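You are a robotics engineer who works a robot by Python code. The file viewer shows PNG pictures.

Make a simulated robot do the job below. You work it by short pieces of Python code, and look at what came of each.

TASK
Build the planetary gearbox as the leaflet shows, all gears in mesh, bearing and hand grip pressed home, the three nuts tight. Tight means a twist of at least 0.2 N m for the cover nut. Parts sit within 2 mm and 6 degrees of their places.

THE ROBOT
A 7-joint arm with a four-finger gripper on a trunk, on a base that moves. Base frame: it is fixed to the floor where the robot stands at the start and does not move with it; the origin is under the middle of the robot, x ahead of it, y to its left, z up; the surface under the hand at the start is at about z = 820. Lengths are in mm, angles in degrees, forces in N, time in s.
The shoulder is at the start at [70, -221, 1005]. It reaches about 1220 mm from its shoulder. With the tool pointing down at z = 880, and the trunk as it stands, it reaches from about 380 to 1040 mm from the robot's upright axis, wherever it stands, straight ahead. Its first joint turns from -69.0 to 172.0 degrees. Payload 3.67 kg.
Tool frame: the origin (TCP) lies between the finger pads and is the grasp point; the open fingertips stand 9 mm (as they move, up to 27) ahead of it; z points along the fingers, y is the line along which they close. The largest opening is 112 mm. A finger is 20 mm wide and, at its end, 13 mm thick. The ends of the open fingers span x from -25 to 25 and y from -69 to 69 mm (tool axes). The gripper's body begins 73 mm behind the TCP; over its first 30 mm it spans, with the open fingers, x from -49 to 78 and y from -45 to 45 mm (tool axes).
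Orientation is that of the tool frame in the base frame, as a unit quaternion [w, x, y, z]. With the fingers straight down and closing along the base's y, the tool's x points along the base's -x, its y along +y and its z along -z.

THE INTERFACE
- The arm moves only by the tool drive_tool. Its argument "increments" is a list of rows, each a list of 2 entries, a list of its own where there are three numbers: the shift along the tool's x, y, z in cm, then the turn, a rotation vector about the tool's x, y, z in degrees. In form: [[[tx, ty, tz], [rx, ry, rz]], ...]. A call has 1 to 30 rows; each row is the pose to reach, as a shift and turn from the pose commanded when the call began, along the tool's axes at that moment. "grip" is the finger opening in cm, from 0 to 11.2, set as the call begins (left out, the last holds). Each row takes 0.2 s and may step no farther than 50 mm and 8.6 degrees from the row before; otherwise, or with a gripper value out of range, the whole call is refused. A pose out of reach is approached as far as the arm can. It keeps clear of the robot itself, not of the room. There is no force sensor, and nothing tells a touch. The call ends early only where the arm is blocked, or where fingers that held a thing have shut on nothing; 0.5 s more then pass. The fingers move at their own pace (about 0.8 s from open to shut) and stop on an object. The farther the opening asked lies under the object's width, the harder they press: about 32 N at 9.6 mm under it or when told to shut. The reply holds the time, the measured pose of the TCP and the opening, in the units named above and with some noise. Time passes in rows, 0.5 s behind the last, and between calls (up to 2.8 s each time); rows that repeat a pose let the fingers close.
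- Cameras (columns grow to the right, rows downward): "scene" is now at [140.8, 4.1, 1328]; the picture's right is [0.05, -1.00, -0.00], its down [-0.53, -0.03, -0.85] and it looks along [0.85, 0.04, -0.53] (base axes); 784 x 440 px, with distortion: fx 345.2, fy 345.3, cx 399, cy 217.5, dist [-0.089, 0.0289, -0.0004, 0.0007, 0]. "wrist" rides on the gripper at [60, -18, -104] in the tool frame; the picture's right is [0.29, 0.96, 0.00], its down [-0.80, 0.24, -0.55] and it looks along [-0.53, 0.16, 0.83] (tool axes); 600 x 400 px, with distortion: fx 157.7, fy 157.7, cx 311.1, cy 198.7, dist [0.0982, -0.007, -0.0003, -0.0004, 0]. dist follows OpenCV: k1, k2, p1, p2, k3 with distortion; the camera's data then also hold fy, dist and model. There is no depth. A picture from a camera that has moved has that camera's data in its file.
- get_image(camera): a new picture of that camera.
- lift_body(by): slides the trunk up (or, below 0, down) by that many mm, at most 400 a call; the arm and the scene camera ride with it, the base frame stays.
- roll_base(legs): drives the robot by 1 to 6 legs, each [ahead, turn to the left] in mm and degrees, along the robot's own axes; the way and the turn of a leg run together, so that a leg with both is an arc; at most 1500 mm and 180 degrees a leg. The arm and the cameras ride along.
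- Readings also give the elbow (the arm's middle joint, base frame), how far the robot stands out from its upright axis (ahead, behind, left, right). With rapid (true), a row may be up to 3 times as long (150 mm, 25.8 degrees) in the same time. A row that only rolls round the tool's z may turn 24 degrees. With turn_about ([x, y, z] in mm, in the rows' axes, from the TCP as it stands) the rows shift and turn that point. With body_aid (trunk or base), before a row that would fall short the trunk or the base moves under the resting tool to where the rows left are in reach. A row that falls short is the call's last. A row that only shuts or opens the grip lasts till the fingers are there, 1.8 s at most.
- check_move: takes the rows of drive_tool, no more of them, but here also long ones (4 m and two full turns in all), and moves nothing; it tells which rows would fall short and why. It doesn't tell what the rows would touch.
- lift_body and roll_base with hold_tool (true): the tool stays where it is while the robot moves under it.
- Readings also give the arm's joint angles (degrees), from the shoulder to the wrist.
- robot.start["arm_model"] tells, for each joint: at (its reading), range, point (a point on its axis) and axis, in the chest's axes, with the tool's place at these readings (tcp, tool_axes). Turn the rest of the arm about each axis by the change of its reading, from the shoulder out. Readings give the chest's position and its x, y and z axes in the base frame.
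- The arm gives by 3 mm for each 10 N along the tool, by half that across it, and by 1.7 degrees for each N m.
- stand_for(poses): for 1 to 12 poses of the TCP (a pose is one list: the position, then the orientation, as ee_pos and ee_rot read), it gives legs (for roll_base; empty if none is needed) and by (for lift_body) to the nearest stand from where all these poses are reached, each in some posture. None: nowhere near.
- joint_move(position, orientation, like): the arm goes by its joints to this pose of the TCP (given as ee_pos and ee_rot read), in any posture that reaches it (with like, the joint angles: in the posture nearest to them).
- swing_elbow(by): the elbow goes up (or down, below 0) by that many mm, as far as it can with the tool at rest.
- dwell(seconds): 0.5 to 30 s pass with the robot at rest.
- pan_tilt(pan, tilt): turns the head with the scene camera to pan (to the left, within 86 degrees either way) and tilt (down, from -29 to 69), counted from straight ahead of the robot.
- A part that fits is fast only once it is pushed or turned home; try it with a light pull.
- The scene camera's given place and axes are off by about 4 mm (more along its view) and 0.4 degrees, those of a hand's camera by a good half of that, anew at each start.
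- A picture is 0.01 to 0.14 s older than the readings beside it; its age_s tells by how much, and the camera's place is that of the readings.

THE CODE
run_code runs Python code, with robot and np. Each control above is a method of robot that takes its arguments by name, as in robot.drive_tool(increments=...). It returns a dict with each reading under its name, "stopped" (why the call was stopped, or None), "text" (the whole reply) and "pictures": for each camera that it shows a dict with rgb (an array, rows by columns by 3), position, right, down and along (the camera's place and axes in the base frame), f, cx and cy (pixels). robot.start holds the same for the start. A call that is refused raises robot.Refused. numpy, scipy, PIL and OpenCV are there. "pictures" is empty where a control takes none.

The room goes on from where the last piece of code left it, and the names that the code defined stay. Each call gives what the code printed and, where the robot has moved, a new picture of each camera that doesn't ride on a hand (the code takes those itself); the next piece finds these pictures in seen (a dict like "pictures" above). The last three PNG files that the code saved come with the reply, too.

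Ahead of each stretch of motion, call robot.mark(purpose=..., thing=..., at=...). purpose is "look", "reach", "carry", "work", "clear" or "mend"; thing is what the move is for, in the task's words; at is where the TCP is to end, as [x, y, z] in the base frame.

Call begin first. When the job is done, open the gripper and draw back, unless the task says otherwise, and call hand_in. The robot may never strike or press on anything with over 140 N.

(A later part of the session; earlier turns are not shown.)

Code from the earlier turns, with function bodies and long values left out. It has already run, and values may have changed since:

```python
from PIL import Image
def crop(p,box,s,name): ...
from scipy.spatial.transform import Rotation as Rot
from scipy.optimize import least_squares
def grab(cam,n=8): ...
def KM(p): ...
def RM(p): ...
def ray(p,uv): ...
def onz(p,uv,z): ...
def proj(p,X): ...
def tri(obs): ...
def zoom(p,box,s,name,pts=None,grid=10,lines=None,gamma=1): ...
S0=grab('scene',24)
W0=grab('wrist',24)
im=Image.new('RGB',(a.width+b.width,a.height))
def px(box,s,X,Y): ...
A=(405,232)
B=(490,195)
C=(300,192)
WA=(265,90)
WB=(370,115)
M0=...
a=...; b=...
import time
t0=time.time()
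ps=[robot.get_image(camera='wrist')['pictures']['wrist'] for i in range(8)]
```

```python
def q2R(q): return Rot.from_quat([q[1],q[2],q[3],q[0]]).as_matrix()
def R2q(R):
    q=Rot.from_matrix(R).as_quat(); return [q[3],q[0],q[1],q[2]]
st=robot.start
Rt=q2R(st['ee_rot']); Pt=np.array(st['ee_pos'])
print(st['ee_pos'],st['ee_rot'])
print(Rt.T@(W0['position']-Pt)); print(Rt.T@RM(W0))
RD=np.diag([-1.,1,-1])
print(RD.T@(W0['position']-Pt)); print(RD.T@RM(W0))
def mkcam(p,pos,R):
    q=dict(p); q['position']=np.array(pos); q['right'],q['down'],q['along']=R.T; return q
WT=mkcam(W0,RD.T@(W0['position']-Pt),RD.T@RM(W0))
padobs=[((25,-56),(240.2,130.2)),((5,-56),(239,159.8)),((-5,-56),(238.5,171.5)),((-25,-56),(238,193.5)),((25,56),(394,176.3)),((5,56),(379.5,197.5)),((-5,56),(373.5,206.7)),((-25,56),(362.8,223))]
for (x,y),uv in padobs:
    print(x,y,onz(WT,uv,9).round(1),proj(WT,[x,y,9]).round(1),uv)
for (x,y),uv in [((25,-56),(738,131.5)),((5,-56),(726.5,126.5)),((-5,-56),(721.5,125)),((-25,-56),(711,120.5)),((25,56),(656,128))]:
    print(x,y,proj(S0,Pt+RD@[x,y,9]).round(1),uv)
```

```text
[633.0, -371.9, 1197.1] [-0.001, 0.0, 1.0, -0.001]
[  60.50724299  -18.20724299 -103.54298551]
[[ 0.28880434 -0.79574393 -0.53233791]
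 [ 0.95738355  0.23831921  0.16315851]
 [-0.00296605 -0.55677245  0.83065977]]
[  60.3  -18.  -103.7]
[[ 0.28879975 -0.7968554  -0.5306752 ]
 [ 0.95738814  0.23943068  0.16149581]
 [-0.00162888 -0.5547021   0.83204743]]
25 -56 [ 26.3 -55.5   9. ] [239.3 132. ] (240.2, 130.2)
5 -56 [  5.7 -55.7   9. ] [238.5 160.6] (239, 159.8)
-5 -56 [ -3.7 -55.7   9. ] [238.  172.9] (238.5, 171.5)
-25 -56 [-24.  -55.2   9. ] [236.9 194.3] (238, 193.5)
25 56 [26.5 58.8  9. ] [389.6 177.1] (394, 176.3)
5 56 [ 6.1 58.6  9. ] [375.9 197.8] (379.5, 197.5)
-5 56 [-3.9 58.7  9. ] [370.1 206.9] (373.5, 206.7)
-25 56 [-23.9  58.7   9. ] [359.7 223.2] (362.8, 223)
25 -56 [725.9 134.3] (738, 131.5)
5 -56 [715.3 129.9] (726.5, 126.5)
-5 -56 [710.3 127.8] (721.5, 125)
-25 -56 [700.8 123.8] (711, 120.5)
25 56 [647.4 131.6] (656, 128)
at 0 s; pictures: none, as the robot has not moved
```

```python
def RY(yaw,tilt=None):
    R=Rot.from_euler('z',yaw,degrees=True).as_matrix()@RD
    if tilt is not None: R=Rot.from_rotvec(np.radians(tilt)).as_matrix()@R
    return R
def yawof(R):
    M=R@RD.T; return np.degrees(np.arctan2(M[1,0]-M[0,1],M[0,0]+M[1,1]))
class St: pass
C_=St(); C_.P=np.array(st['ee_pos'],float); C_.R=RD.copy(); C_.last=st
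LOG=[]
def rows_of(poses):
    return [[list(map(float,(C_.R.T@(P-C_.P))/10)),list(map(float,Rot.from_matrix(C_.R.T@R).as_rotvec(degrees=True)))] for P,R in poses]
def report(r):
    P=np.array(r['ee_pos']);R=q2R(r['ee_rot'])
    e=Rot.from_matrix(R@C_.R.T).as_rotvec(degrees=True)
    print('t',r['t'],'cmd',C_.P.round(2),'yaw %.1f'%yawof(C_.R),'| meas',P,'d',(P-C_.P).round(1),'drot',e.round(2),'gap',r['finger_gap'],'j',r['joint angles'],'STOP:'+str(r['stopped']) if r['stopped'] else '')
def send(poses,grip=None,quiet=False):
    r=None
    for i in range(0,len(poses),30):
        ch=poses[i:i+30]; kw={}
        if grip is not None and i==0: kw['grip']=grip/10
        r=robot.drive_tool(increments=rows_of(ch),**kw)
        C_.P,C_.R=np.array(ch[-1][0],float),ch[-1][1].copy(); C_.last=r
        LOG.append((C_.P.copy(),C_.R.copy(),{k:v for k,v in r.items() if k!='pictures'}))
        if r['stopped']:
            print(r['text']); break
    if not quiet or r['stopped']: report(r)
    return r
def plan(wps,v=40,w=8,wz=20,blend=30,acc=14,P0=None,R0=None):
    # wps: list of (pos,R or yaw or None); v mm per row
    Ps=[C_.P.copy() if P0 is None else np.array(P0,float)];Rs=[C_.R.copy() if R0 is None else R0]
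    for p,R in wps:
        Ps.append(np.array(p,float)); Rs.append(Rs[-1] if R is None else (RY(R) if np.isscalar(R) else R))
    n=len(Ps)-1
    dv=[Rot.from_matrix(Rs[i].T@Rs[i+1]).as_rotvec(degrees=True) for i in range(n)]
    L=[max(np.linalg.norm(Ps[i+1]-Ps[i]),np.linalg.norm(dv[i])*v/w,1e-3) for i in range(n)]
    S=np.r_[0,np.cumsum(L)]
    b=[0]+[min(blend,L[i-1]*(.5 if i>1 else .7),L[i]*(.5 if i<n-1 else .7)) for i in range(1,n)]+[0]
    def ramp(x,bb): return max(x,0) if abs(x)>=bb else (x+bb)**2/(4*bb)
    def at(s):
        P=Ps[0].copy();R=Rs[0].copy()
        for i in range(n):
            f=(ramp(s-S[i],b[i])-ramp(s-S[i+1],b[i+1]))/L[i]
            P=P+f*(Ps[i+1]-Ps[i]);R=R@Rot.from_rotvec(f*dv[i],degrees=True).as_matrix()
        return P,R
    N=1
    while True:
        stp=np.array([min(v,acc*(i+.7),acc*(N-i-.4)) for i in range(N)])
        if stp.sum()>=S[-1]: break
        N+=1
    ss=np.cumsum(stp)/stp.sum()*S[-1]
    out=[at(s) for s in ss]; out[-1]=(Ps[-1],Rs[-1]); return out
def go(wps,grip=None,hold=0,quiet=False,**kw):
    po=plan(wps,**kw); po+= [po[-1]]*hold
    return send(po,grip,quiet)
def grip(g,n=1,quiet=False): return send([(C_.P.copy(),C_.R.copy())]*n,g,quiet)
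def chk(wps):
    r=robot.check_move(increments=rows_of([(np.array(p,float),RY(R) if np.isscalar(R) else R) for p,R in wps])); print(r['text'])
q=lambda yaw:[float(a) for a in R2q(RY(yaw))]
r=robot.stand_for(poses=[[703,-245,850]+q(0),[653,-65,900]+q(0),[1015,-386,850]+q(0),[935,220,860]+q(0),[935,220,960]+q(0),[533,284,850]+q(0),[617,-428,860]+q(0),[1015,-386,950]+q(0)])
print(r['text'])
chk([((690,-260,1000),0),((703,-245,850),0),((653,-65,900),0),((935,220,860),0),((1015,-386,850),0)])
```

```text
legs: [[0.0, 18.4], [237.2, 0.0], [0.0, -18.4]]
by: 0.0
every row is in reach
at 0 s; pictures: scene
```

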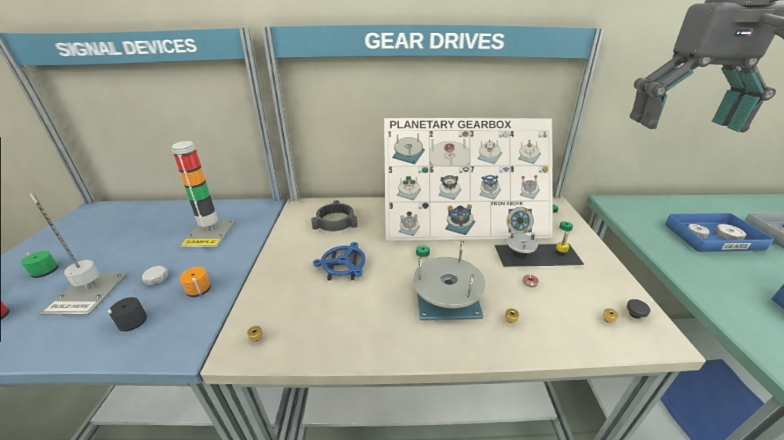

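```python
chk([((653,-65,960),0),((935,220,960),0),((935,220,860),0),((935,220,960),0),((653,-65,1000),30)])
chk([((653,-65,960),0),((800,-400,980),0),((1015,-386,950),0),((1015,-386,850),0)])
chk([((653,-65,960),0),((800,-400,980),90),((1015,-386,950),90),((1015,-386,850),90)])
chk([((653,-65,960),0),((533,284,950),0),((533,284,850),0),((617,-428,860),0)])
for p in [[1015,-386,850],[935,220,860],[935,220,960],[533,284,850],[1015,-386,950]]:
    print(p,robot.stand_for(poses=[p+q(0)])['text'])
```

```text
every row is in reach
every row is in reach
every row is in reach
every row is in reach
[1015, -386, 850] legs: [[0.0, -26.6], [167.7, 0.0], [0.0, 26.6]]
by: 0.0
[935, 220, 860] legs: [[0.0, 26.6], [167.7, 0.0], [0.0, -26.6]]
by: 0.0
[935, 220, 960] legs: [[0.0, 45.0], [212.1, 0.0], [0.0, -45.0]]
by: 0.0
[533, 284, 850] legs: []
by: -100.0
[1015, -386, 950] legs: [[0.0, -26.6], [167.7, 0.0], [0.0, 26.6]]
by: 100.0
at 0 s; pictures: scene
```

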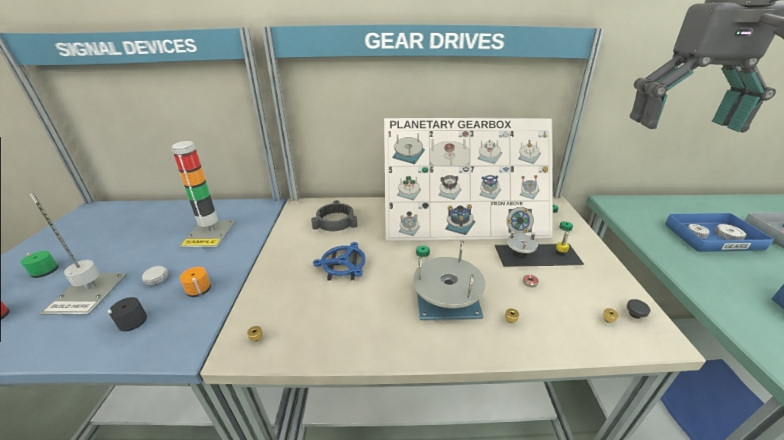

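```python
for z in [0,150,300]: print(onz(W0,[(405,50),(380,35),(450,35)],z).round(0))
robot.mark(purpose='reach',thing='bearing',at=[703,-245,850])
r=robot.roll_base(legs=[[100,0]]); print(r['text'])
r=robot.pan_tilt(pan=-8,tilt=42); print(r['text'])
C_.last=r
S1=grab('scene',12); W1=grab('wrist',12)
print(W1['position'],RM(W1)); print(S1['position'])
zoom(W1,(0,0,600,400),2,'a.png',grid=50)
```

```text
[[262.  84.   0.]
 [248. -86.   0.]
 [158. 279.   0.]]
[[ 298.   29.  150.]
 [ 285. -121.  150.]
 [ 205.  202.  150.]]
[[ 333.  -26.  300.]
 [ 323. -156.  300.]
 [ 253.  125.  300.]]
t: 1.4
ee_pos: [736.5, -371.1, 1195.9]
ee_rot: [-0.002, 0.0, 1.0, -0.001]
finger_gap: 112.1
joint angles: [169.6, -5.2, -22.2, 97.6, 9.0, -74.9, -23.5]
elbow: [300.3, -186.5, 1509.1]
trunk travel left (down, up): [-453.0, 387.0]
robot x, y, heading: [101.0, 3.0, 0.0]
stands out: [693.0, 280.0, 300.0, 450.0]
chest position: [102.6, -0.8, 1004.6]
chest axes: [[1.0, 0.0003, -0.0012], [-0.0003, 1.0, 0.0005], [0.0012, -0.0005, 1.0]]
head pan, tilt: [2.9, 31.8]
t: 2.5
ee_pos: [733.8, -372.7, 1197.0]
ee_rot: [-0.001, 0.0, 1.0, -0.001]
finger_gap: 112.1
joint angles: [169.6, -5.2, -22.2, 97.6, 9.0, -74.8, -23.5]
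elbow: [297.7, -189.9, 1510.6]
trunk travel left (down, up): [-453.0, 387.0]
robot x, y, heading: [99.4, -3.0, 0.2]
stands out: [691.0, 280.0, 300.0, 450.0]
chest position: [100.9, -2.3, 1004.5]
chest axes: [[1.0, 0.0001, -0.0002], [-0.0001, 1.0, 0.0003], [0.0002, -0.0003, 1.0]]
head pan, tilt: [-8.0, 42.1]
[ 673.8 -390.  1300.5] [[-2.87322847e-01  7.97474754e-01  5.30546509e-01]
 [ 9.57833519e-01  2.38798306e-01  1.59782095e-01]
 [ 7.28579395e-04  5.54084276e-01 -8.32460260e-01]]
[ 234.8  -12.2 1312.2]
at 3 s; pictures: scene, a.png
```

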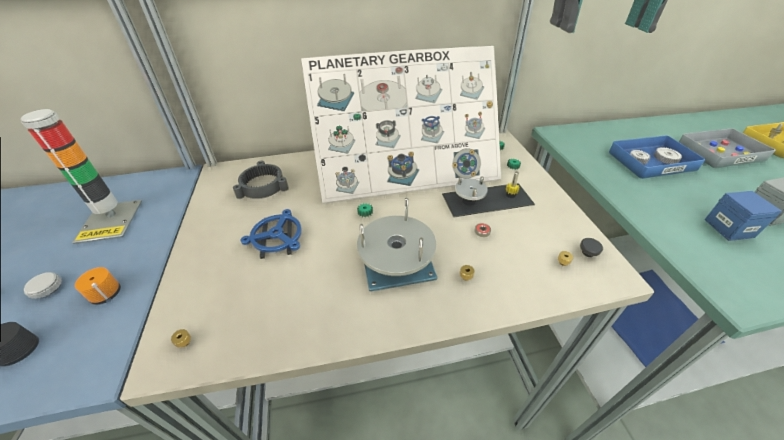

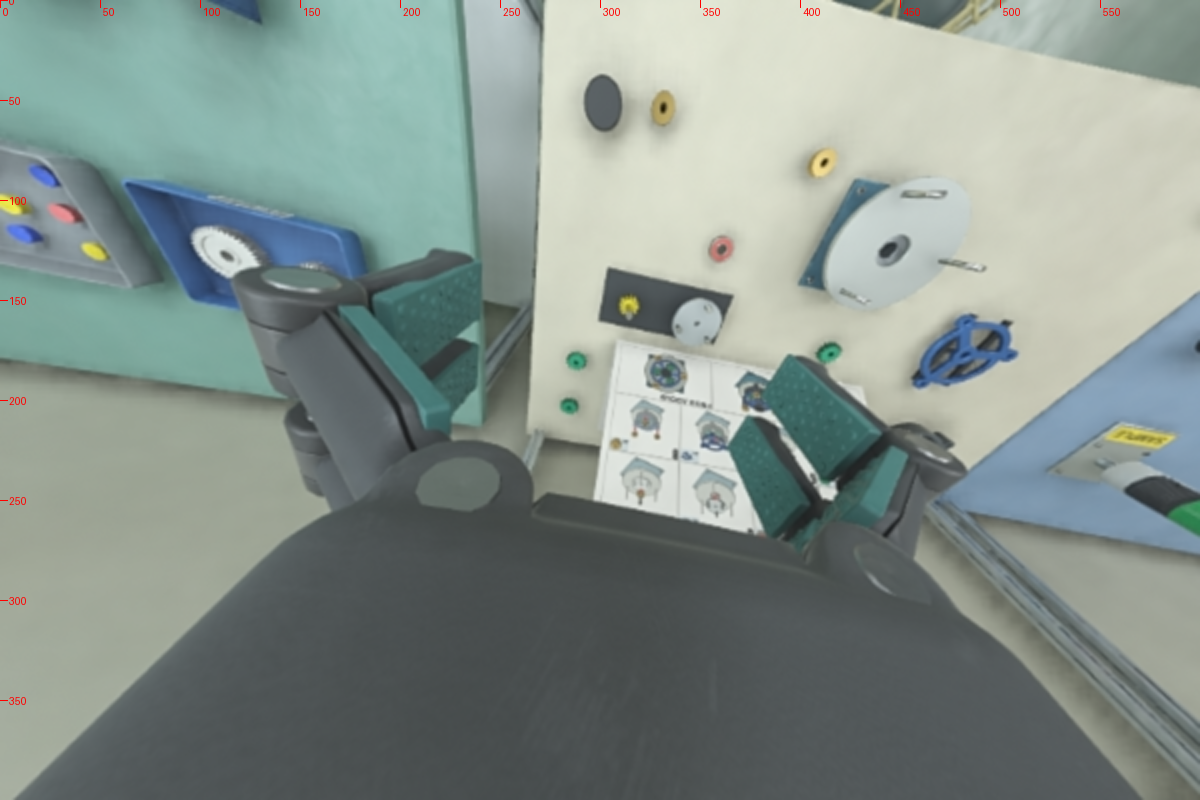

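```python
C_.P=np.array([733.9,-372.2,1197.0]); C_.R=RD.copy()
robot.mark(purpose='reach',thing='bearing',at=[703,-245,850])
r=go([((703,-250,985),0)],grip=44)
W2=grab('wrist',12); S2=grab('scene',4)
def camtool(w,r=None):
    return RD.T@(w['position']-C_.P), Rot.from_matrix(RM(w)@RM(WT).T@C_.R.T).as_rotvec(degrees=True)
print(r['text']); print(camtool(W2)); print(r['pictures'].keys())
for k,p in r['pictures'].items(): print(k,p['position'],p['right'],p['age_s'])
print(W2['position'],W2['right'],S2['position'],S2['right'],S1['position'],S1['right'])
zoom(W2,(0,0,600,400),2,'a.png',grid=50)
```

```text
t 5.2 cmd [ 703. -250.  985.] yaw 0.0 | meas [ 703.8 -248.8  985.3] d [0.8 1.2 0.3] drot [0.   0.11 0.  ] gap 43.9 j [165.3, -11.6, -11.3, 119.2, 18.4, -49.8, -20.4] 
t: 5.2
ee_pos: [703.8, -248.8, 985.3]
ee_rot: [-0.001, 0.0, 1.0, 0.0]
finger_gap: 43.9
joint angles: [165.3, -11.6, -11.3, 119.2, 18.4, -49.8, -20.4]
elbow: [334.3, -124.1, 1490.5]
joints allow a turn about the tool's z of: [10.0, -220.0]
trunk travel left (down, up): [-453.0, 387.0]
robot x, y, heading: [99.5, -3.0, 0.2]
stands out: [669.0, 280.0, 300.0, 309.0]
chest position: [100.9, -2.2, 1004.5]
chest axes: [[1.0, 0.0001, -0.0001], [-0.0001, 1.0, 0.0002], [0.0001, -0.0002, 1.0]]
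head pan, tilt: [-8.0, 42.1]
(array([  59. ,  -16.7, -102.9]), array([-0.04420646, -0.01768051, -0.08037431]))
dict_keys([])
[ 644.  -266.7 1087.9] [-2.875e-01  9.578e-01  8.000e-04] [ 234.8  -12.  1312.1] [-1.391e-01 -9.903e-01 -2.000e-04] [ 234.8  -12.2 1312.2] [-1.390e-01 -9.903e-01 -3.000e-04]
at 5 s; pictures: scene, a.png
```

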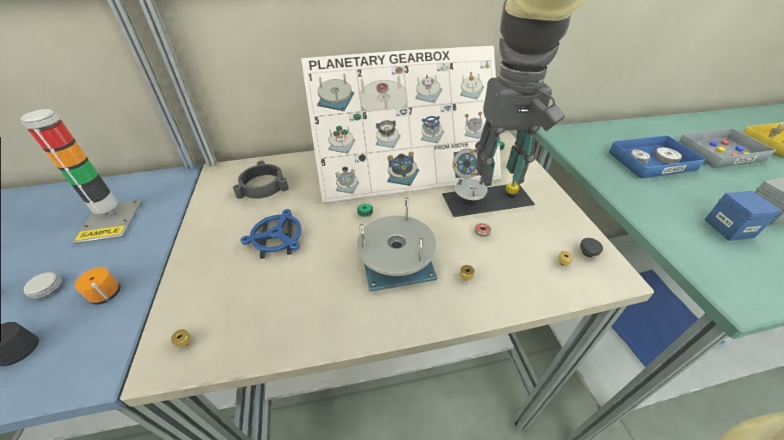

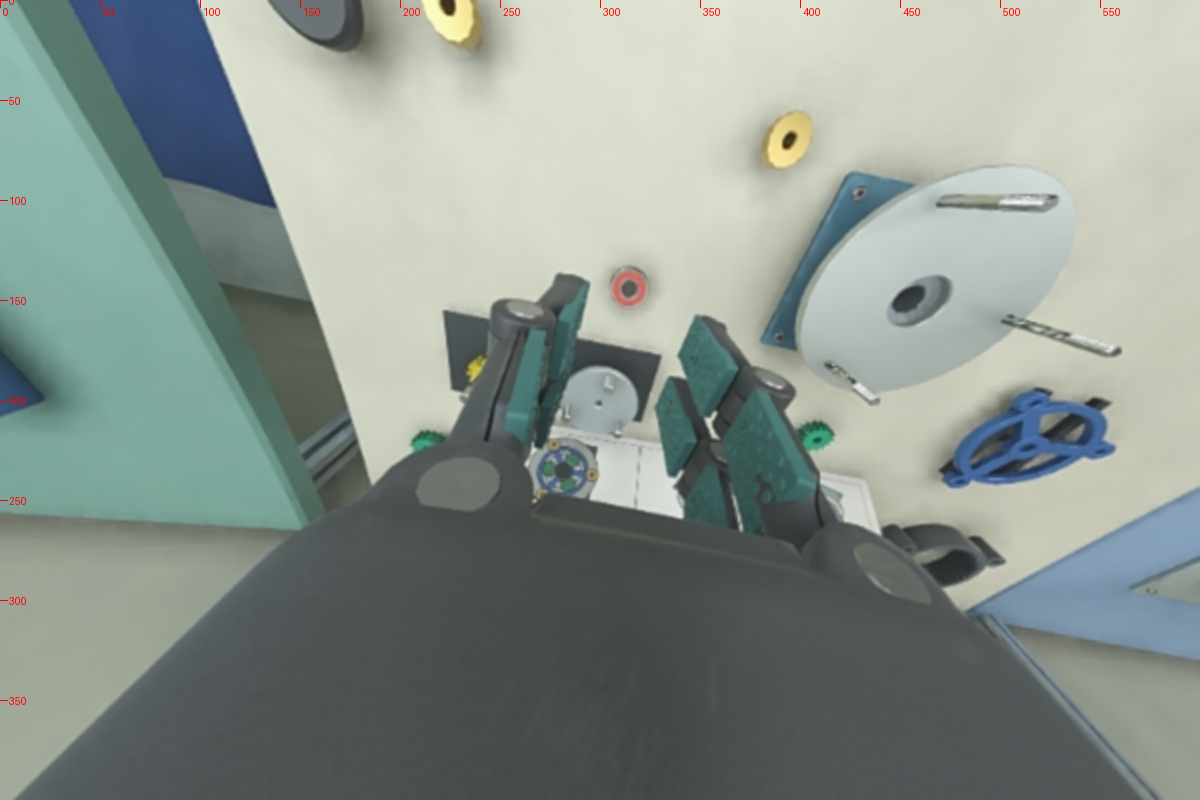

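```python
zoom(W2,(262,120,382,245),9,'a.png'); zoom(W2,(372,48,572,232),6,'b.png'); zoom(W1,(280,65,515,215),6,'c.png')
chk([((703,-250,985),-60),((703,-250,985),-120),((703,-250,985),-170)])
chk([((703,-250,985),60),((703,-250,985),120),((703,-250,985),170)])
```

```text
every row is in reach
every row is in reach
at 5 s; pictures: scene, a.png, b.png, c.png
```

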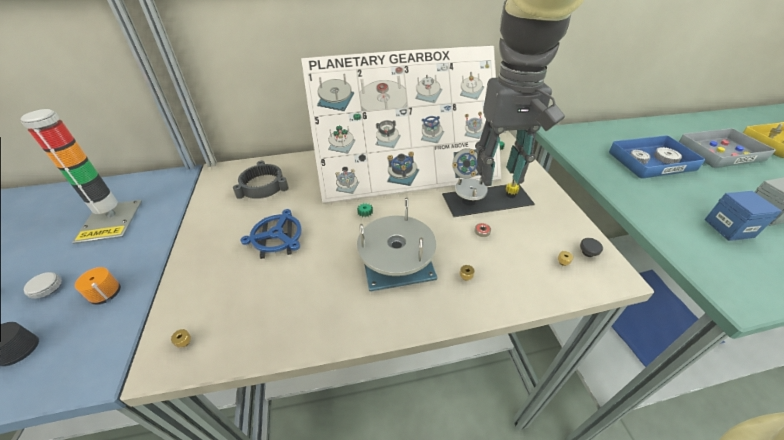

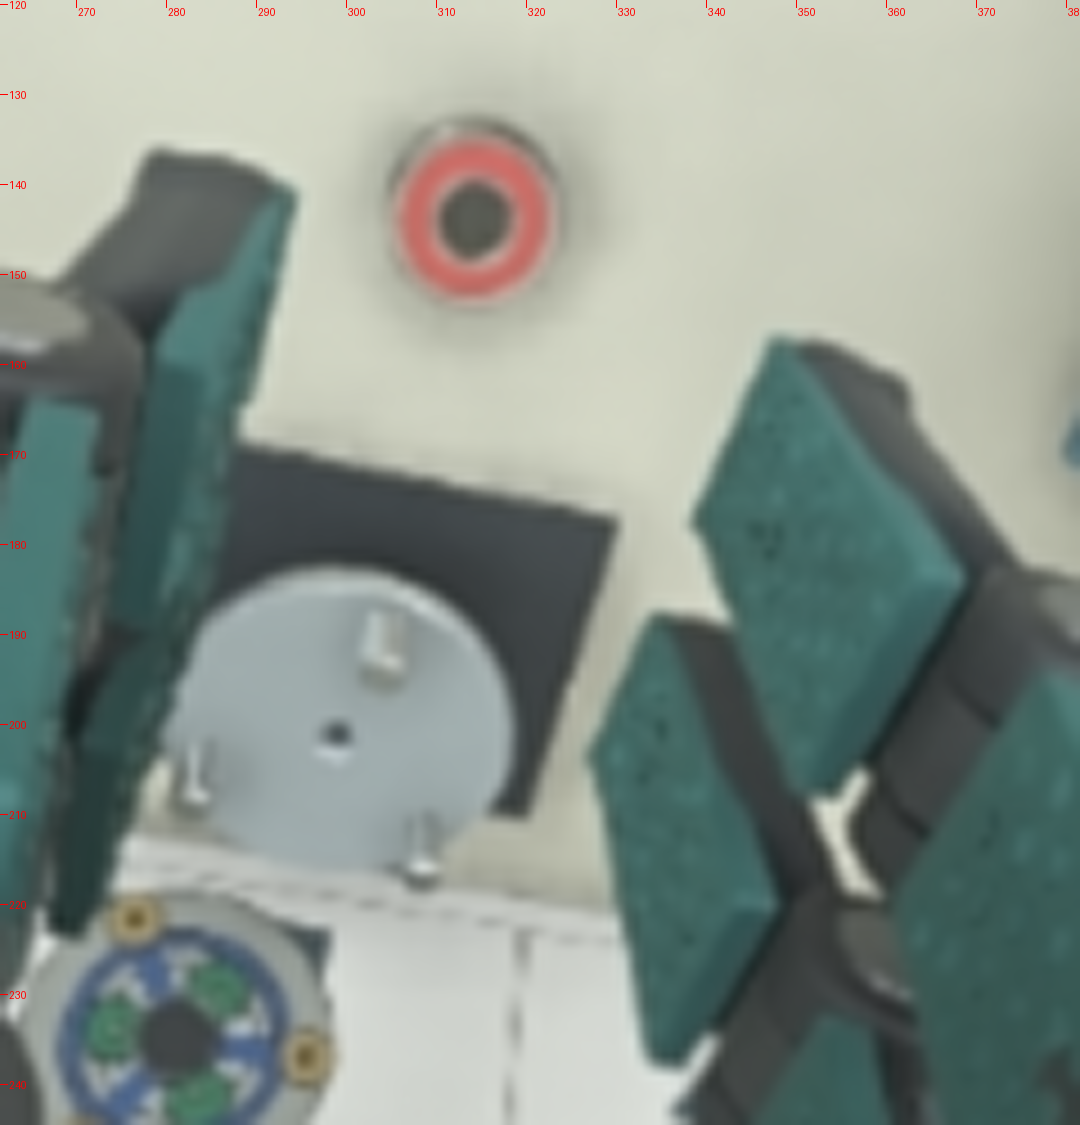

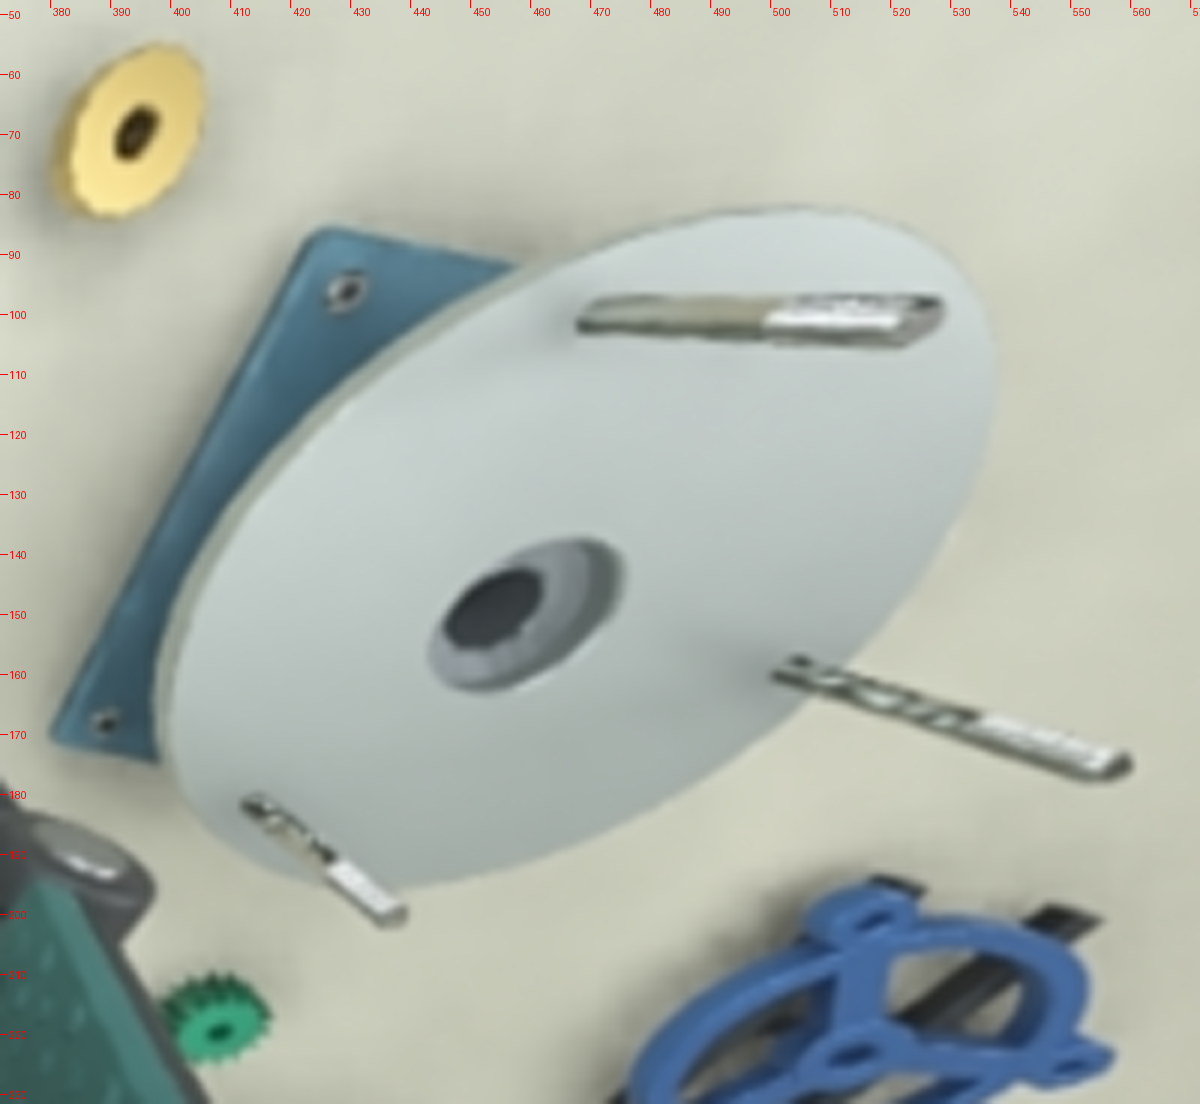

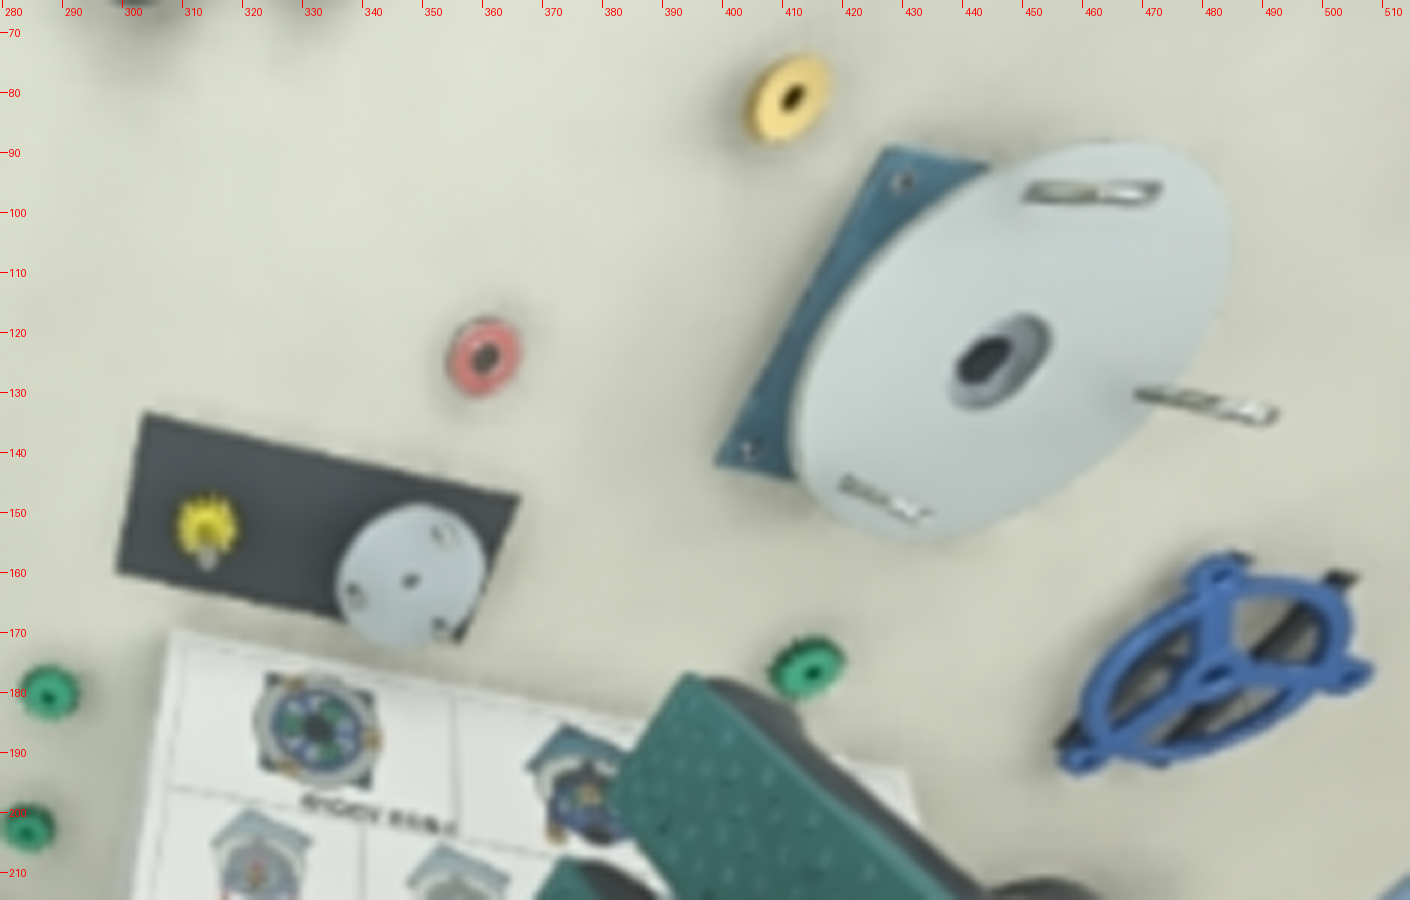

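```python
for i in range(2):
    p=robot.get_image(camera='wrist')['pictures']['wrist']; print(p['position'],p['right'],p['along'],p['age_s'])
print(W2['position'],W2['right'],W2['along'],W2['age_s'])
zoom(S1,(345,190,505,300),8,'a.png'); zoom(S1,(435,135,615,270),7,'b.png'); zoom(S1,(160,150,320,355),6,'c.png')
```

```text
[ 644.  -266.7 1087.9] [-2.875e-01  9.578e-01  8.000e-04] [ 0.5312  0.1601 -0.832 ] 0.032
[ 644.  -266.7 1087.9] [-2.875e-01  9.578e-01  8.000e-04] [ 0.5312  0.1601 -0.832 ] 0.032
[ 644.  -266.7 1087.9] [-2.875e-01  9.578e-01  8.000e-04] [ 0.5312  0.1601 -0.832 ] 0.032
at 5 s; pictures: a.png, b.png, c.png
```

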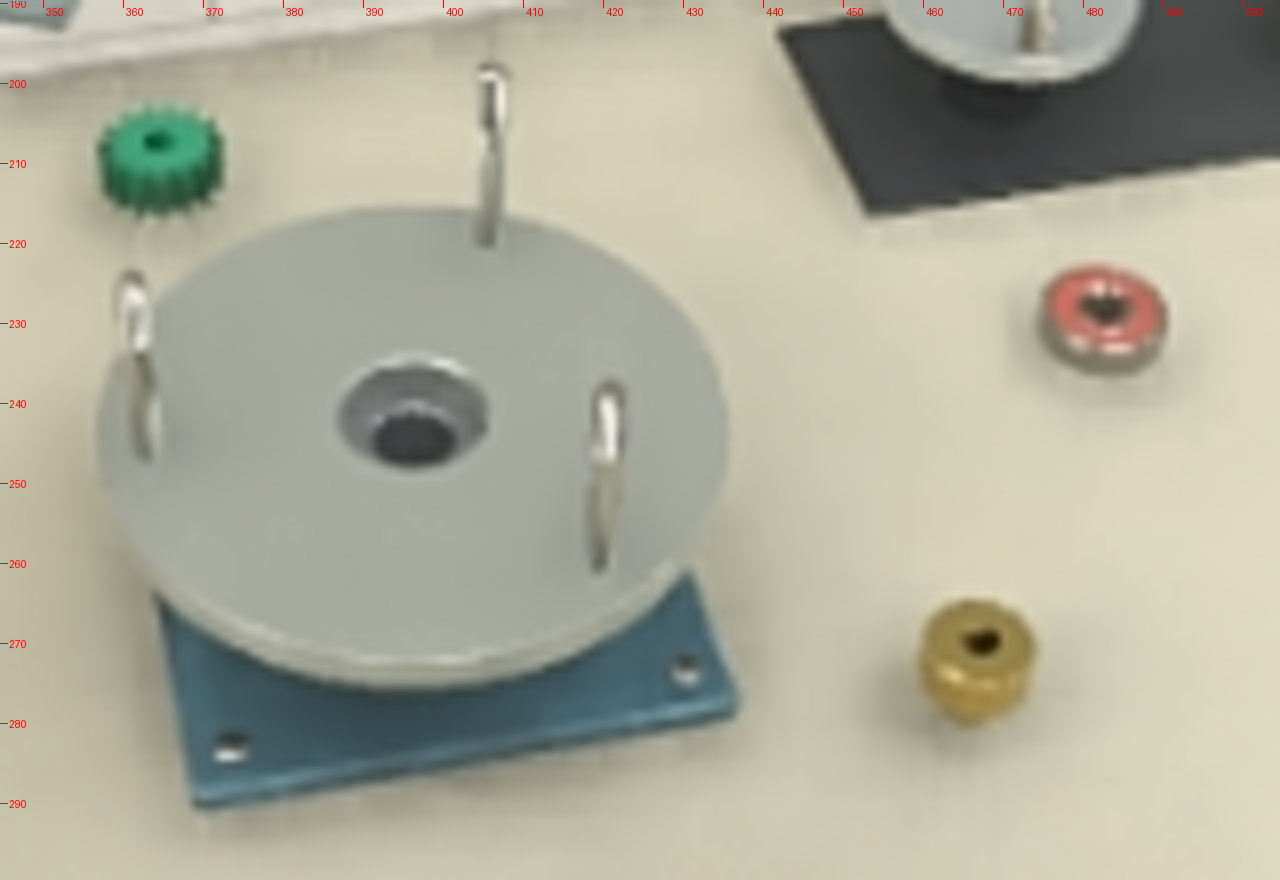

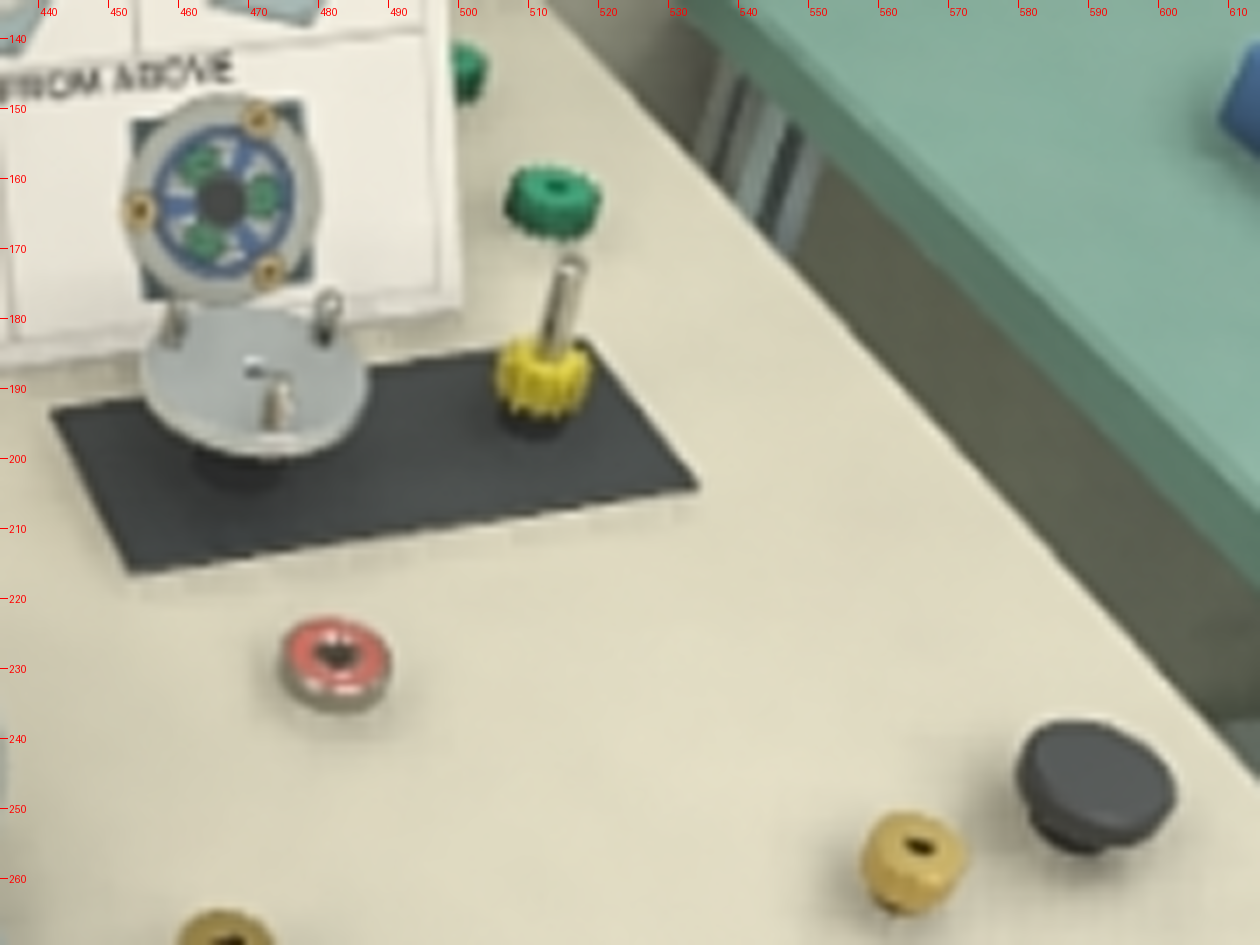

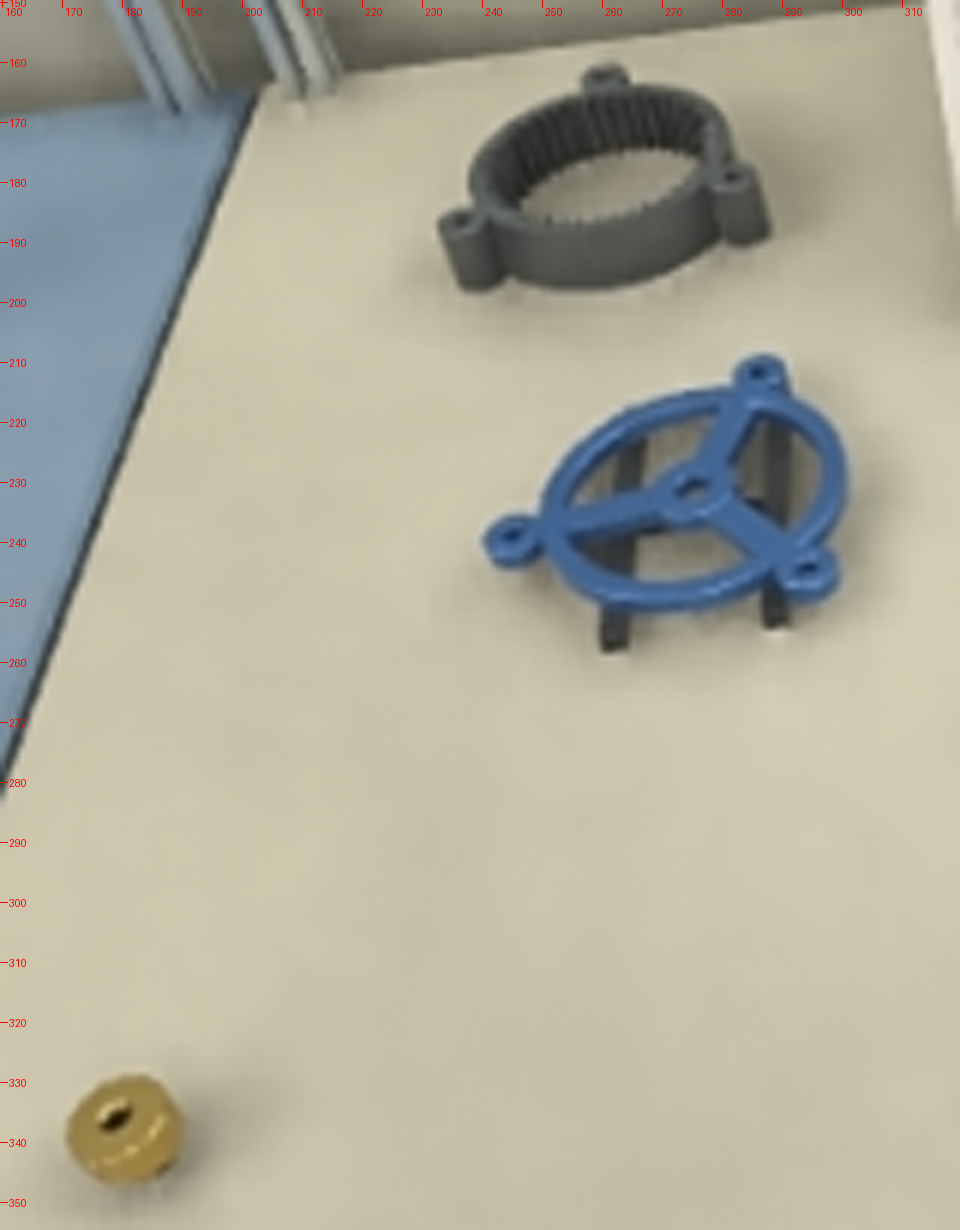

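```python
V={'S0':S0,'S1':S1,'W0':W0,'W1':W1,'W2':W2}
OBS={}
def add(view,box,s,**kw):
    for k,(X,Y) in kw.items(): OBS[(k,view)]=px(box,s,X,Y)
for k,(a,b) in M0.items(): OBS[(k,'S0')]=a; OBS[(k,'W0')]=b
add('S0',A,10,pl3=(180,168),studF_top=(569,97),studF_bot=(546,298),scr_nr=(722,800),scr_nl=(196,813),mat_fl=(895,129))
add('S0',C,10,cover_f=(542,522),ringL=(142,268),ringR=(535,250),ringF=(365,95))
add('S0',(235,315),12,nut3=(233,190))
add('W0',WA,8,pl2=(116,1071)); add('W0',WB,9,scr_nr=(293,221),scr_fr=(130,517))
add('S1',(345,190),8,pl3=(158,141),studF_top=(492,69),studF_bot=(488,240),studL_top=(133,281),studL_bot=(146,455),studN_top=(609,391),studN_bot=(603,564),seat=(414,412),scr_nr=(686,666),scr_nl=(231,744),nut1=(980,640),bearing=(1104,307),mat_nl=(867,216),mat_fl=(777,33),plate_nr=(739,703))
add('S1',(435,135),7,pl1=(556,186),suntop=(572,262),carrier=(255,369),mat_nr=(701,488),mat_fr=(588,338),nut2=(920,844),knob=(1099,772),leaf_br=(463,306))
add('S1',(160,150),6,ringF=(605,74),ringL=(458,221),ringR=(731,177),cover_f=(758,371),cover_l=(511,535),cover_n=(807,567),cover_c=(691,486),nut3=(115,1115))
add('W1',(280,65),6,nut1=(793,97),bearing=(485,358),mat_nr=(145,411),mat_nl=(521,497),mat_fr=(115,572),suntop=(207,560),carrier=(410,582),pl1=(48,697),pl2=(27,833),pl3=(813,673),seat=(1000,361),scr_nr=(904,181),scr_fr=(751,448),plate_nr=(888,145),studN_top=(1151,191),studN_bot=(1033,193),studL_top=(1270,415),studL_bot=(1143,394),studF_top=(920,516),studF_bot=(847,485),cover_n=(1220,574),cover_c=(1215,673),cover_l=(1352,674),cover_f=(1082,761),leaf_br=(170,630))
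add('W2',(262,120),9,bearing=(474,219),mat_nl=(619,518),mat_fl=(528,819),carrier=(336,740))
add('W2',(372,48),6,nut1=(137,132),scr_nr=(347,291),scr_fr=(106,723),plate_nr=(323,223),seat=(527,615),studN_top=(918,320),studN_bot=(597,315),studL_top=(1111,767),studL_bot=(789,668),studF_top=(394,914),studF_bot=(256,804),pl3=(219,1032),cover_n=(873,919),cover_c=(854,1053),cover_l=(1074,1067))
# nominal wrist mount
rt=np.array([18,60,0.]);rt/=np.linalg.norm(rt); al=np.array([-0.5311,0.15933,0.8322]);al/=np.linalg.norm(al)
RN=np.array([rt,np.cross(al,rt),al]).T; TN=np.array([60,-18,-103.5])
def toolpose(w):
    R=RM(w)@RN.T; return w['position']-R@TN,R
WT=mkcam(W0,TN,RN)
PADS=[(112.1,x,np.sign(y),uv) for (x,y),uv in padobs]
b=(262,120)
PADS+=[(43.9,25,-1,px(b,9,298,186)),(43.9,25,1,px(b,9,773,332)),(43.9,5,1,px(b,9,690,522)),(43.9,-5,1,px(b,9,652,610)),(43.9,-25,1,px(b,9,586,762))]
CAL={'w':np.zeros(6),'s':np.zeros(6)}
def cal(p,c=None,extra=None):
    if c is None: c=CAL['w' if p['f']<200 else 's']
    R=RM(p); P=p['position']+R@c[:3]; R=R@Rot.from_rotvec(c[3:],degrees=True).as_matrix()
    if extra is not None:
        P=P+extra[:3]; R=Rot.from_rotvec(extra[3:],degrees=True).as_matrix()@R
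    return mkcam(p,P,R)
def solve(par,fn,loss='soft_l1',fs=1.5):
    keys=list(par); sh=[np.size(par[k]) for k in keys]; ix=np.r_[0,np.cumsum(sh)]
    un=lambda x:{k:(x[ix[i]:ix[i+1]] if np.ndim(par[k]) else x[ix[i]]) for i,k in enumerate(keys)}
    s=least_squares(lambda x:np.concatenate([np.ravel(a) for a in fn(un(x))]),np.concatenate([np.ravel(par[k]) for k in keys]).astype(float),loss=loss,f_scale=fs,diff_step=None,x_scale='jac')
    cov=np.linalg.pinv(s.jac.T@s.jac)
    return un(s.x),un(np.sqrt(np.diag(cov))),s
names=sorted({k for k,v in OBS})
def BA():
    names=sorted({k for k,v in OBS})
    par={'w':CAL['w'].copy(),'s':CAL['s'].copy(),'dy':0.}
    for n in names: par[n]=tri([(V[v],uv) for (k,v),uv in OBS.items() if k==n])[0]
    for g in {p[0] for p in PADS}: par['tip%g'%g]=15.
    for v in V: par['e'+v]=np.zeros(6)
    def fn(q):
        cams={v:cal(p,q['w' if p['f']<200 else 's'],q['e'+v]) for v,p in V.items()}
        res=[]
        for v in V:
            ks=[k for (k,vv) in OBS if vv==v]
            if ks: res.append((proj(cams[v],np.array([q[k] for k in ks]))-np.array([OBS[(k,v)] for k in ks]))/.3)
            res.append(q['e'+v]/np.array([.3,.3,.3,.04,.04,.04]))
        wt=cal(WT,q['w'])
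        res.append((proj(wt,np.array([[x,s*(g/2+q['dy']),q['tip%g'%g]] for g,x,s,uv in PADS]))-np.array([p[3] for p in PADS]))/.4)
        res+= [q['w']/np.array([2.5,2.5,4,.25,.25,.25]),q['s']/np.array([4,4,8,.4,.4,.4]),(q['tip112.1']-9)/.5,q['dy']/.3]
        return res
    q,sd,s=solve(par,fn); CAL['w']=q['w'];CAL['s']=q['s']
    print('rms',np.sqrt(np.mean(s.fun**2)))
    for k in q: print(k,np.round(q[k],2),np.round(sd[k],2) if k[0]!='e' else '')
    return q
Q=BA()
```

```text
rms 0.6125349386818529
w [-0.89  0.42  1.7   0.04 -0.2  -0.01] [0.3  0.39 0.61 0.11 0.11 0.09]
s [-3.23  1.18 11.3  -0.16 -0.13 -0.22] [1.77 1.92 1.56 0.17 0.14 0.11]
dy 0.25 0.19
bearing [ 709.68 -243.11  826.63] [0.74 0.62 1.4 ]
carrier [ 804.08 -242.45  857.49] [1.03 0.65 1.48]
cover_c [750.71 167.19 832.53] [1.12 1.48 1.58]
cover_f [809.78 151.77 830.04] [1.35 1.49 1.72]
cover_l [735.62 222.94 833.08] [1.2  1.63 1.64]
cover_n [709.19 125.89 832.4 ] [0.99 1.33 1.48]
knob [ 623.36 -428.19  840.79] [0.95 0.84 1.61]
leaf_br [ 874.84 -342.63  821.53] [1.41 0.84 1.87]
mat_fl [ 839.71 -189.22  819.08] [1.63 0.79 1.99]
mat_fr [ 852.45 -378.76  821.21] [1.36 0.85 1.88]
mat_nl [ 760.24 -195.69  818.18] [0.9  0.71 1.49]
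mat_nr [ 773.44 -384.64  820.25] [1.12 0.81 1.7 ]
nut1 [ 602.61 -178.54  837.55] [0.63 0.67 1.2 ]
nut2 [ 608.53 -367.97  837.95] [0.88 0.77 1.51]
nut3 [534.76 285.36 835.8 ] [3.35 3.07 4.5 ]
pl1 [ 928.98 -396.96  830.65] [1.81 0.96 2.14]
pl2 [1020.87 -390.36  832.29] [ 8.41  1.15 10.13]
pl3 [800.84 -12.74 830.59] [1.05 1.06 1.48]
plate_nr [ 603.71 -126.82  823.29] [0.69 0.79 1.27]
ringF [995.83 232.82 840.71] [18.71  5.86 11.21]
ringL [898.17 271.5  842.35] [13.18  5.49  8.99]
ringR [894.34 165.88 854.19] [14.78  3.92  9.87]
scr_fr [ 711.86 -109.65  828.99] [1.23 2.92 4.79]
scr_nl [609.33 -15.96 821.16] [5.21 1.02 6.3 ]
scr_nr [ 612.37 -115.9   826.97] [0.67 0.79 1.25]
seat [657.57 -62.29 867.4 ] [0.69 0.87 1.2 ]
studF_bot [711.18 -86.58 867.84] [0.74 0.83 1.23]
studF_top [710.8  -87.01 918.43] [0.68 0.81 1.1 ]
studL_bot [654.02  -3.69 867.34] [0.75 1.03 1.23]
studL_top [653.59  -3.95 918.89] [0.69 0.98 1.08]
studN_bot [610.46 -94.91 867.49] [0.65 0.82 1.16]
studN_top [610.18 -94.82 918.53] [0.59 0.79 1.02]
suntop [ 811.76 -342.46  882.08] [1.11 0.69 1.63]
tip112.1 8.97 0.49
tip43.9 25.97 0.7
eS0 [ 0.03  0.02 -0.01  0.01  0.01  0.  ] 
eS1 [-0.03  0.   -0.   -0.01 -0.01  0.  ] 
eW0 [ 0.   -0.13 -0.21 -0.08  0.   -0.03] 
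eW1 [-0.    0.03  0.14  0.02 -0.   -0.01] 
eW2 [-0.    0.08  0.06  0.02  0.    0.03]
at 5 s; pictures: none, as the robot has not moved
```

```python
print(toolpose(W2)[0], Rot.from_matrix(toolpose(W2)[1]@RD.T).as_rotvec(degrees=True))
C_.P=np.array([703.9,-248.8,984.8])
r=go([((709.7,-243.1,872),0)])
def look(name,n=10,scene=False):
    w=grab('wrist',n); V[name]=w; P,R=toolpose(w)
    w['cmd']=(C_.P.copy(),C_.R.copy()); w['read']={k:v for k,v in C_.last.items() if k!='pictures'}
    print(name,'tool by cam',P.round(2),'d',(P-C_.P).round(2),'drot',Rot.from_matrix(R@C_.R.T).as_rotvec(degrees=True).round(2))
    return w
W3=look('W3',12)
zoom(W3,(0,0,600,400),2,'a.png',grid=50); zoom(W3,(262,120,382,255),8,'b.png'); zoom(W3,(385,20,600,270),5,'c.png')
```

```text
[ 704.00769478 -248.6036919   984.42125726] [ 0.04954303 -0.00539617  0.00651408]
t 6.9 cmd [ 709.7 -243.1  872. ] yaw 0.0 | meas [ 709.3 -243.6  870.5] d [-0.4 -0.5 -1.5] drot [0.   0.23 0.  ] gap 43.9 j [155.8, -9.6, -9.0, 122.5, 21.4, -36.5, -21.9] 
W3 tool by cam [ 708.45 -243.55  869.17] d [-1.25 -0.45 -2.83] drot [0.14 0.07 0.09]
at 7 s; pictures: scene, a.png, b.png, c.png
```

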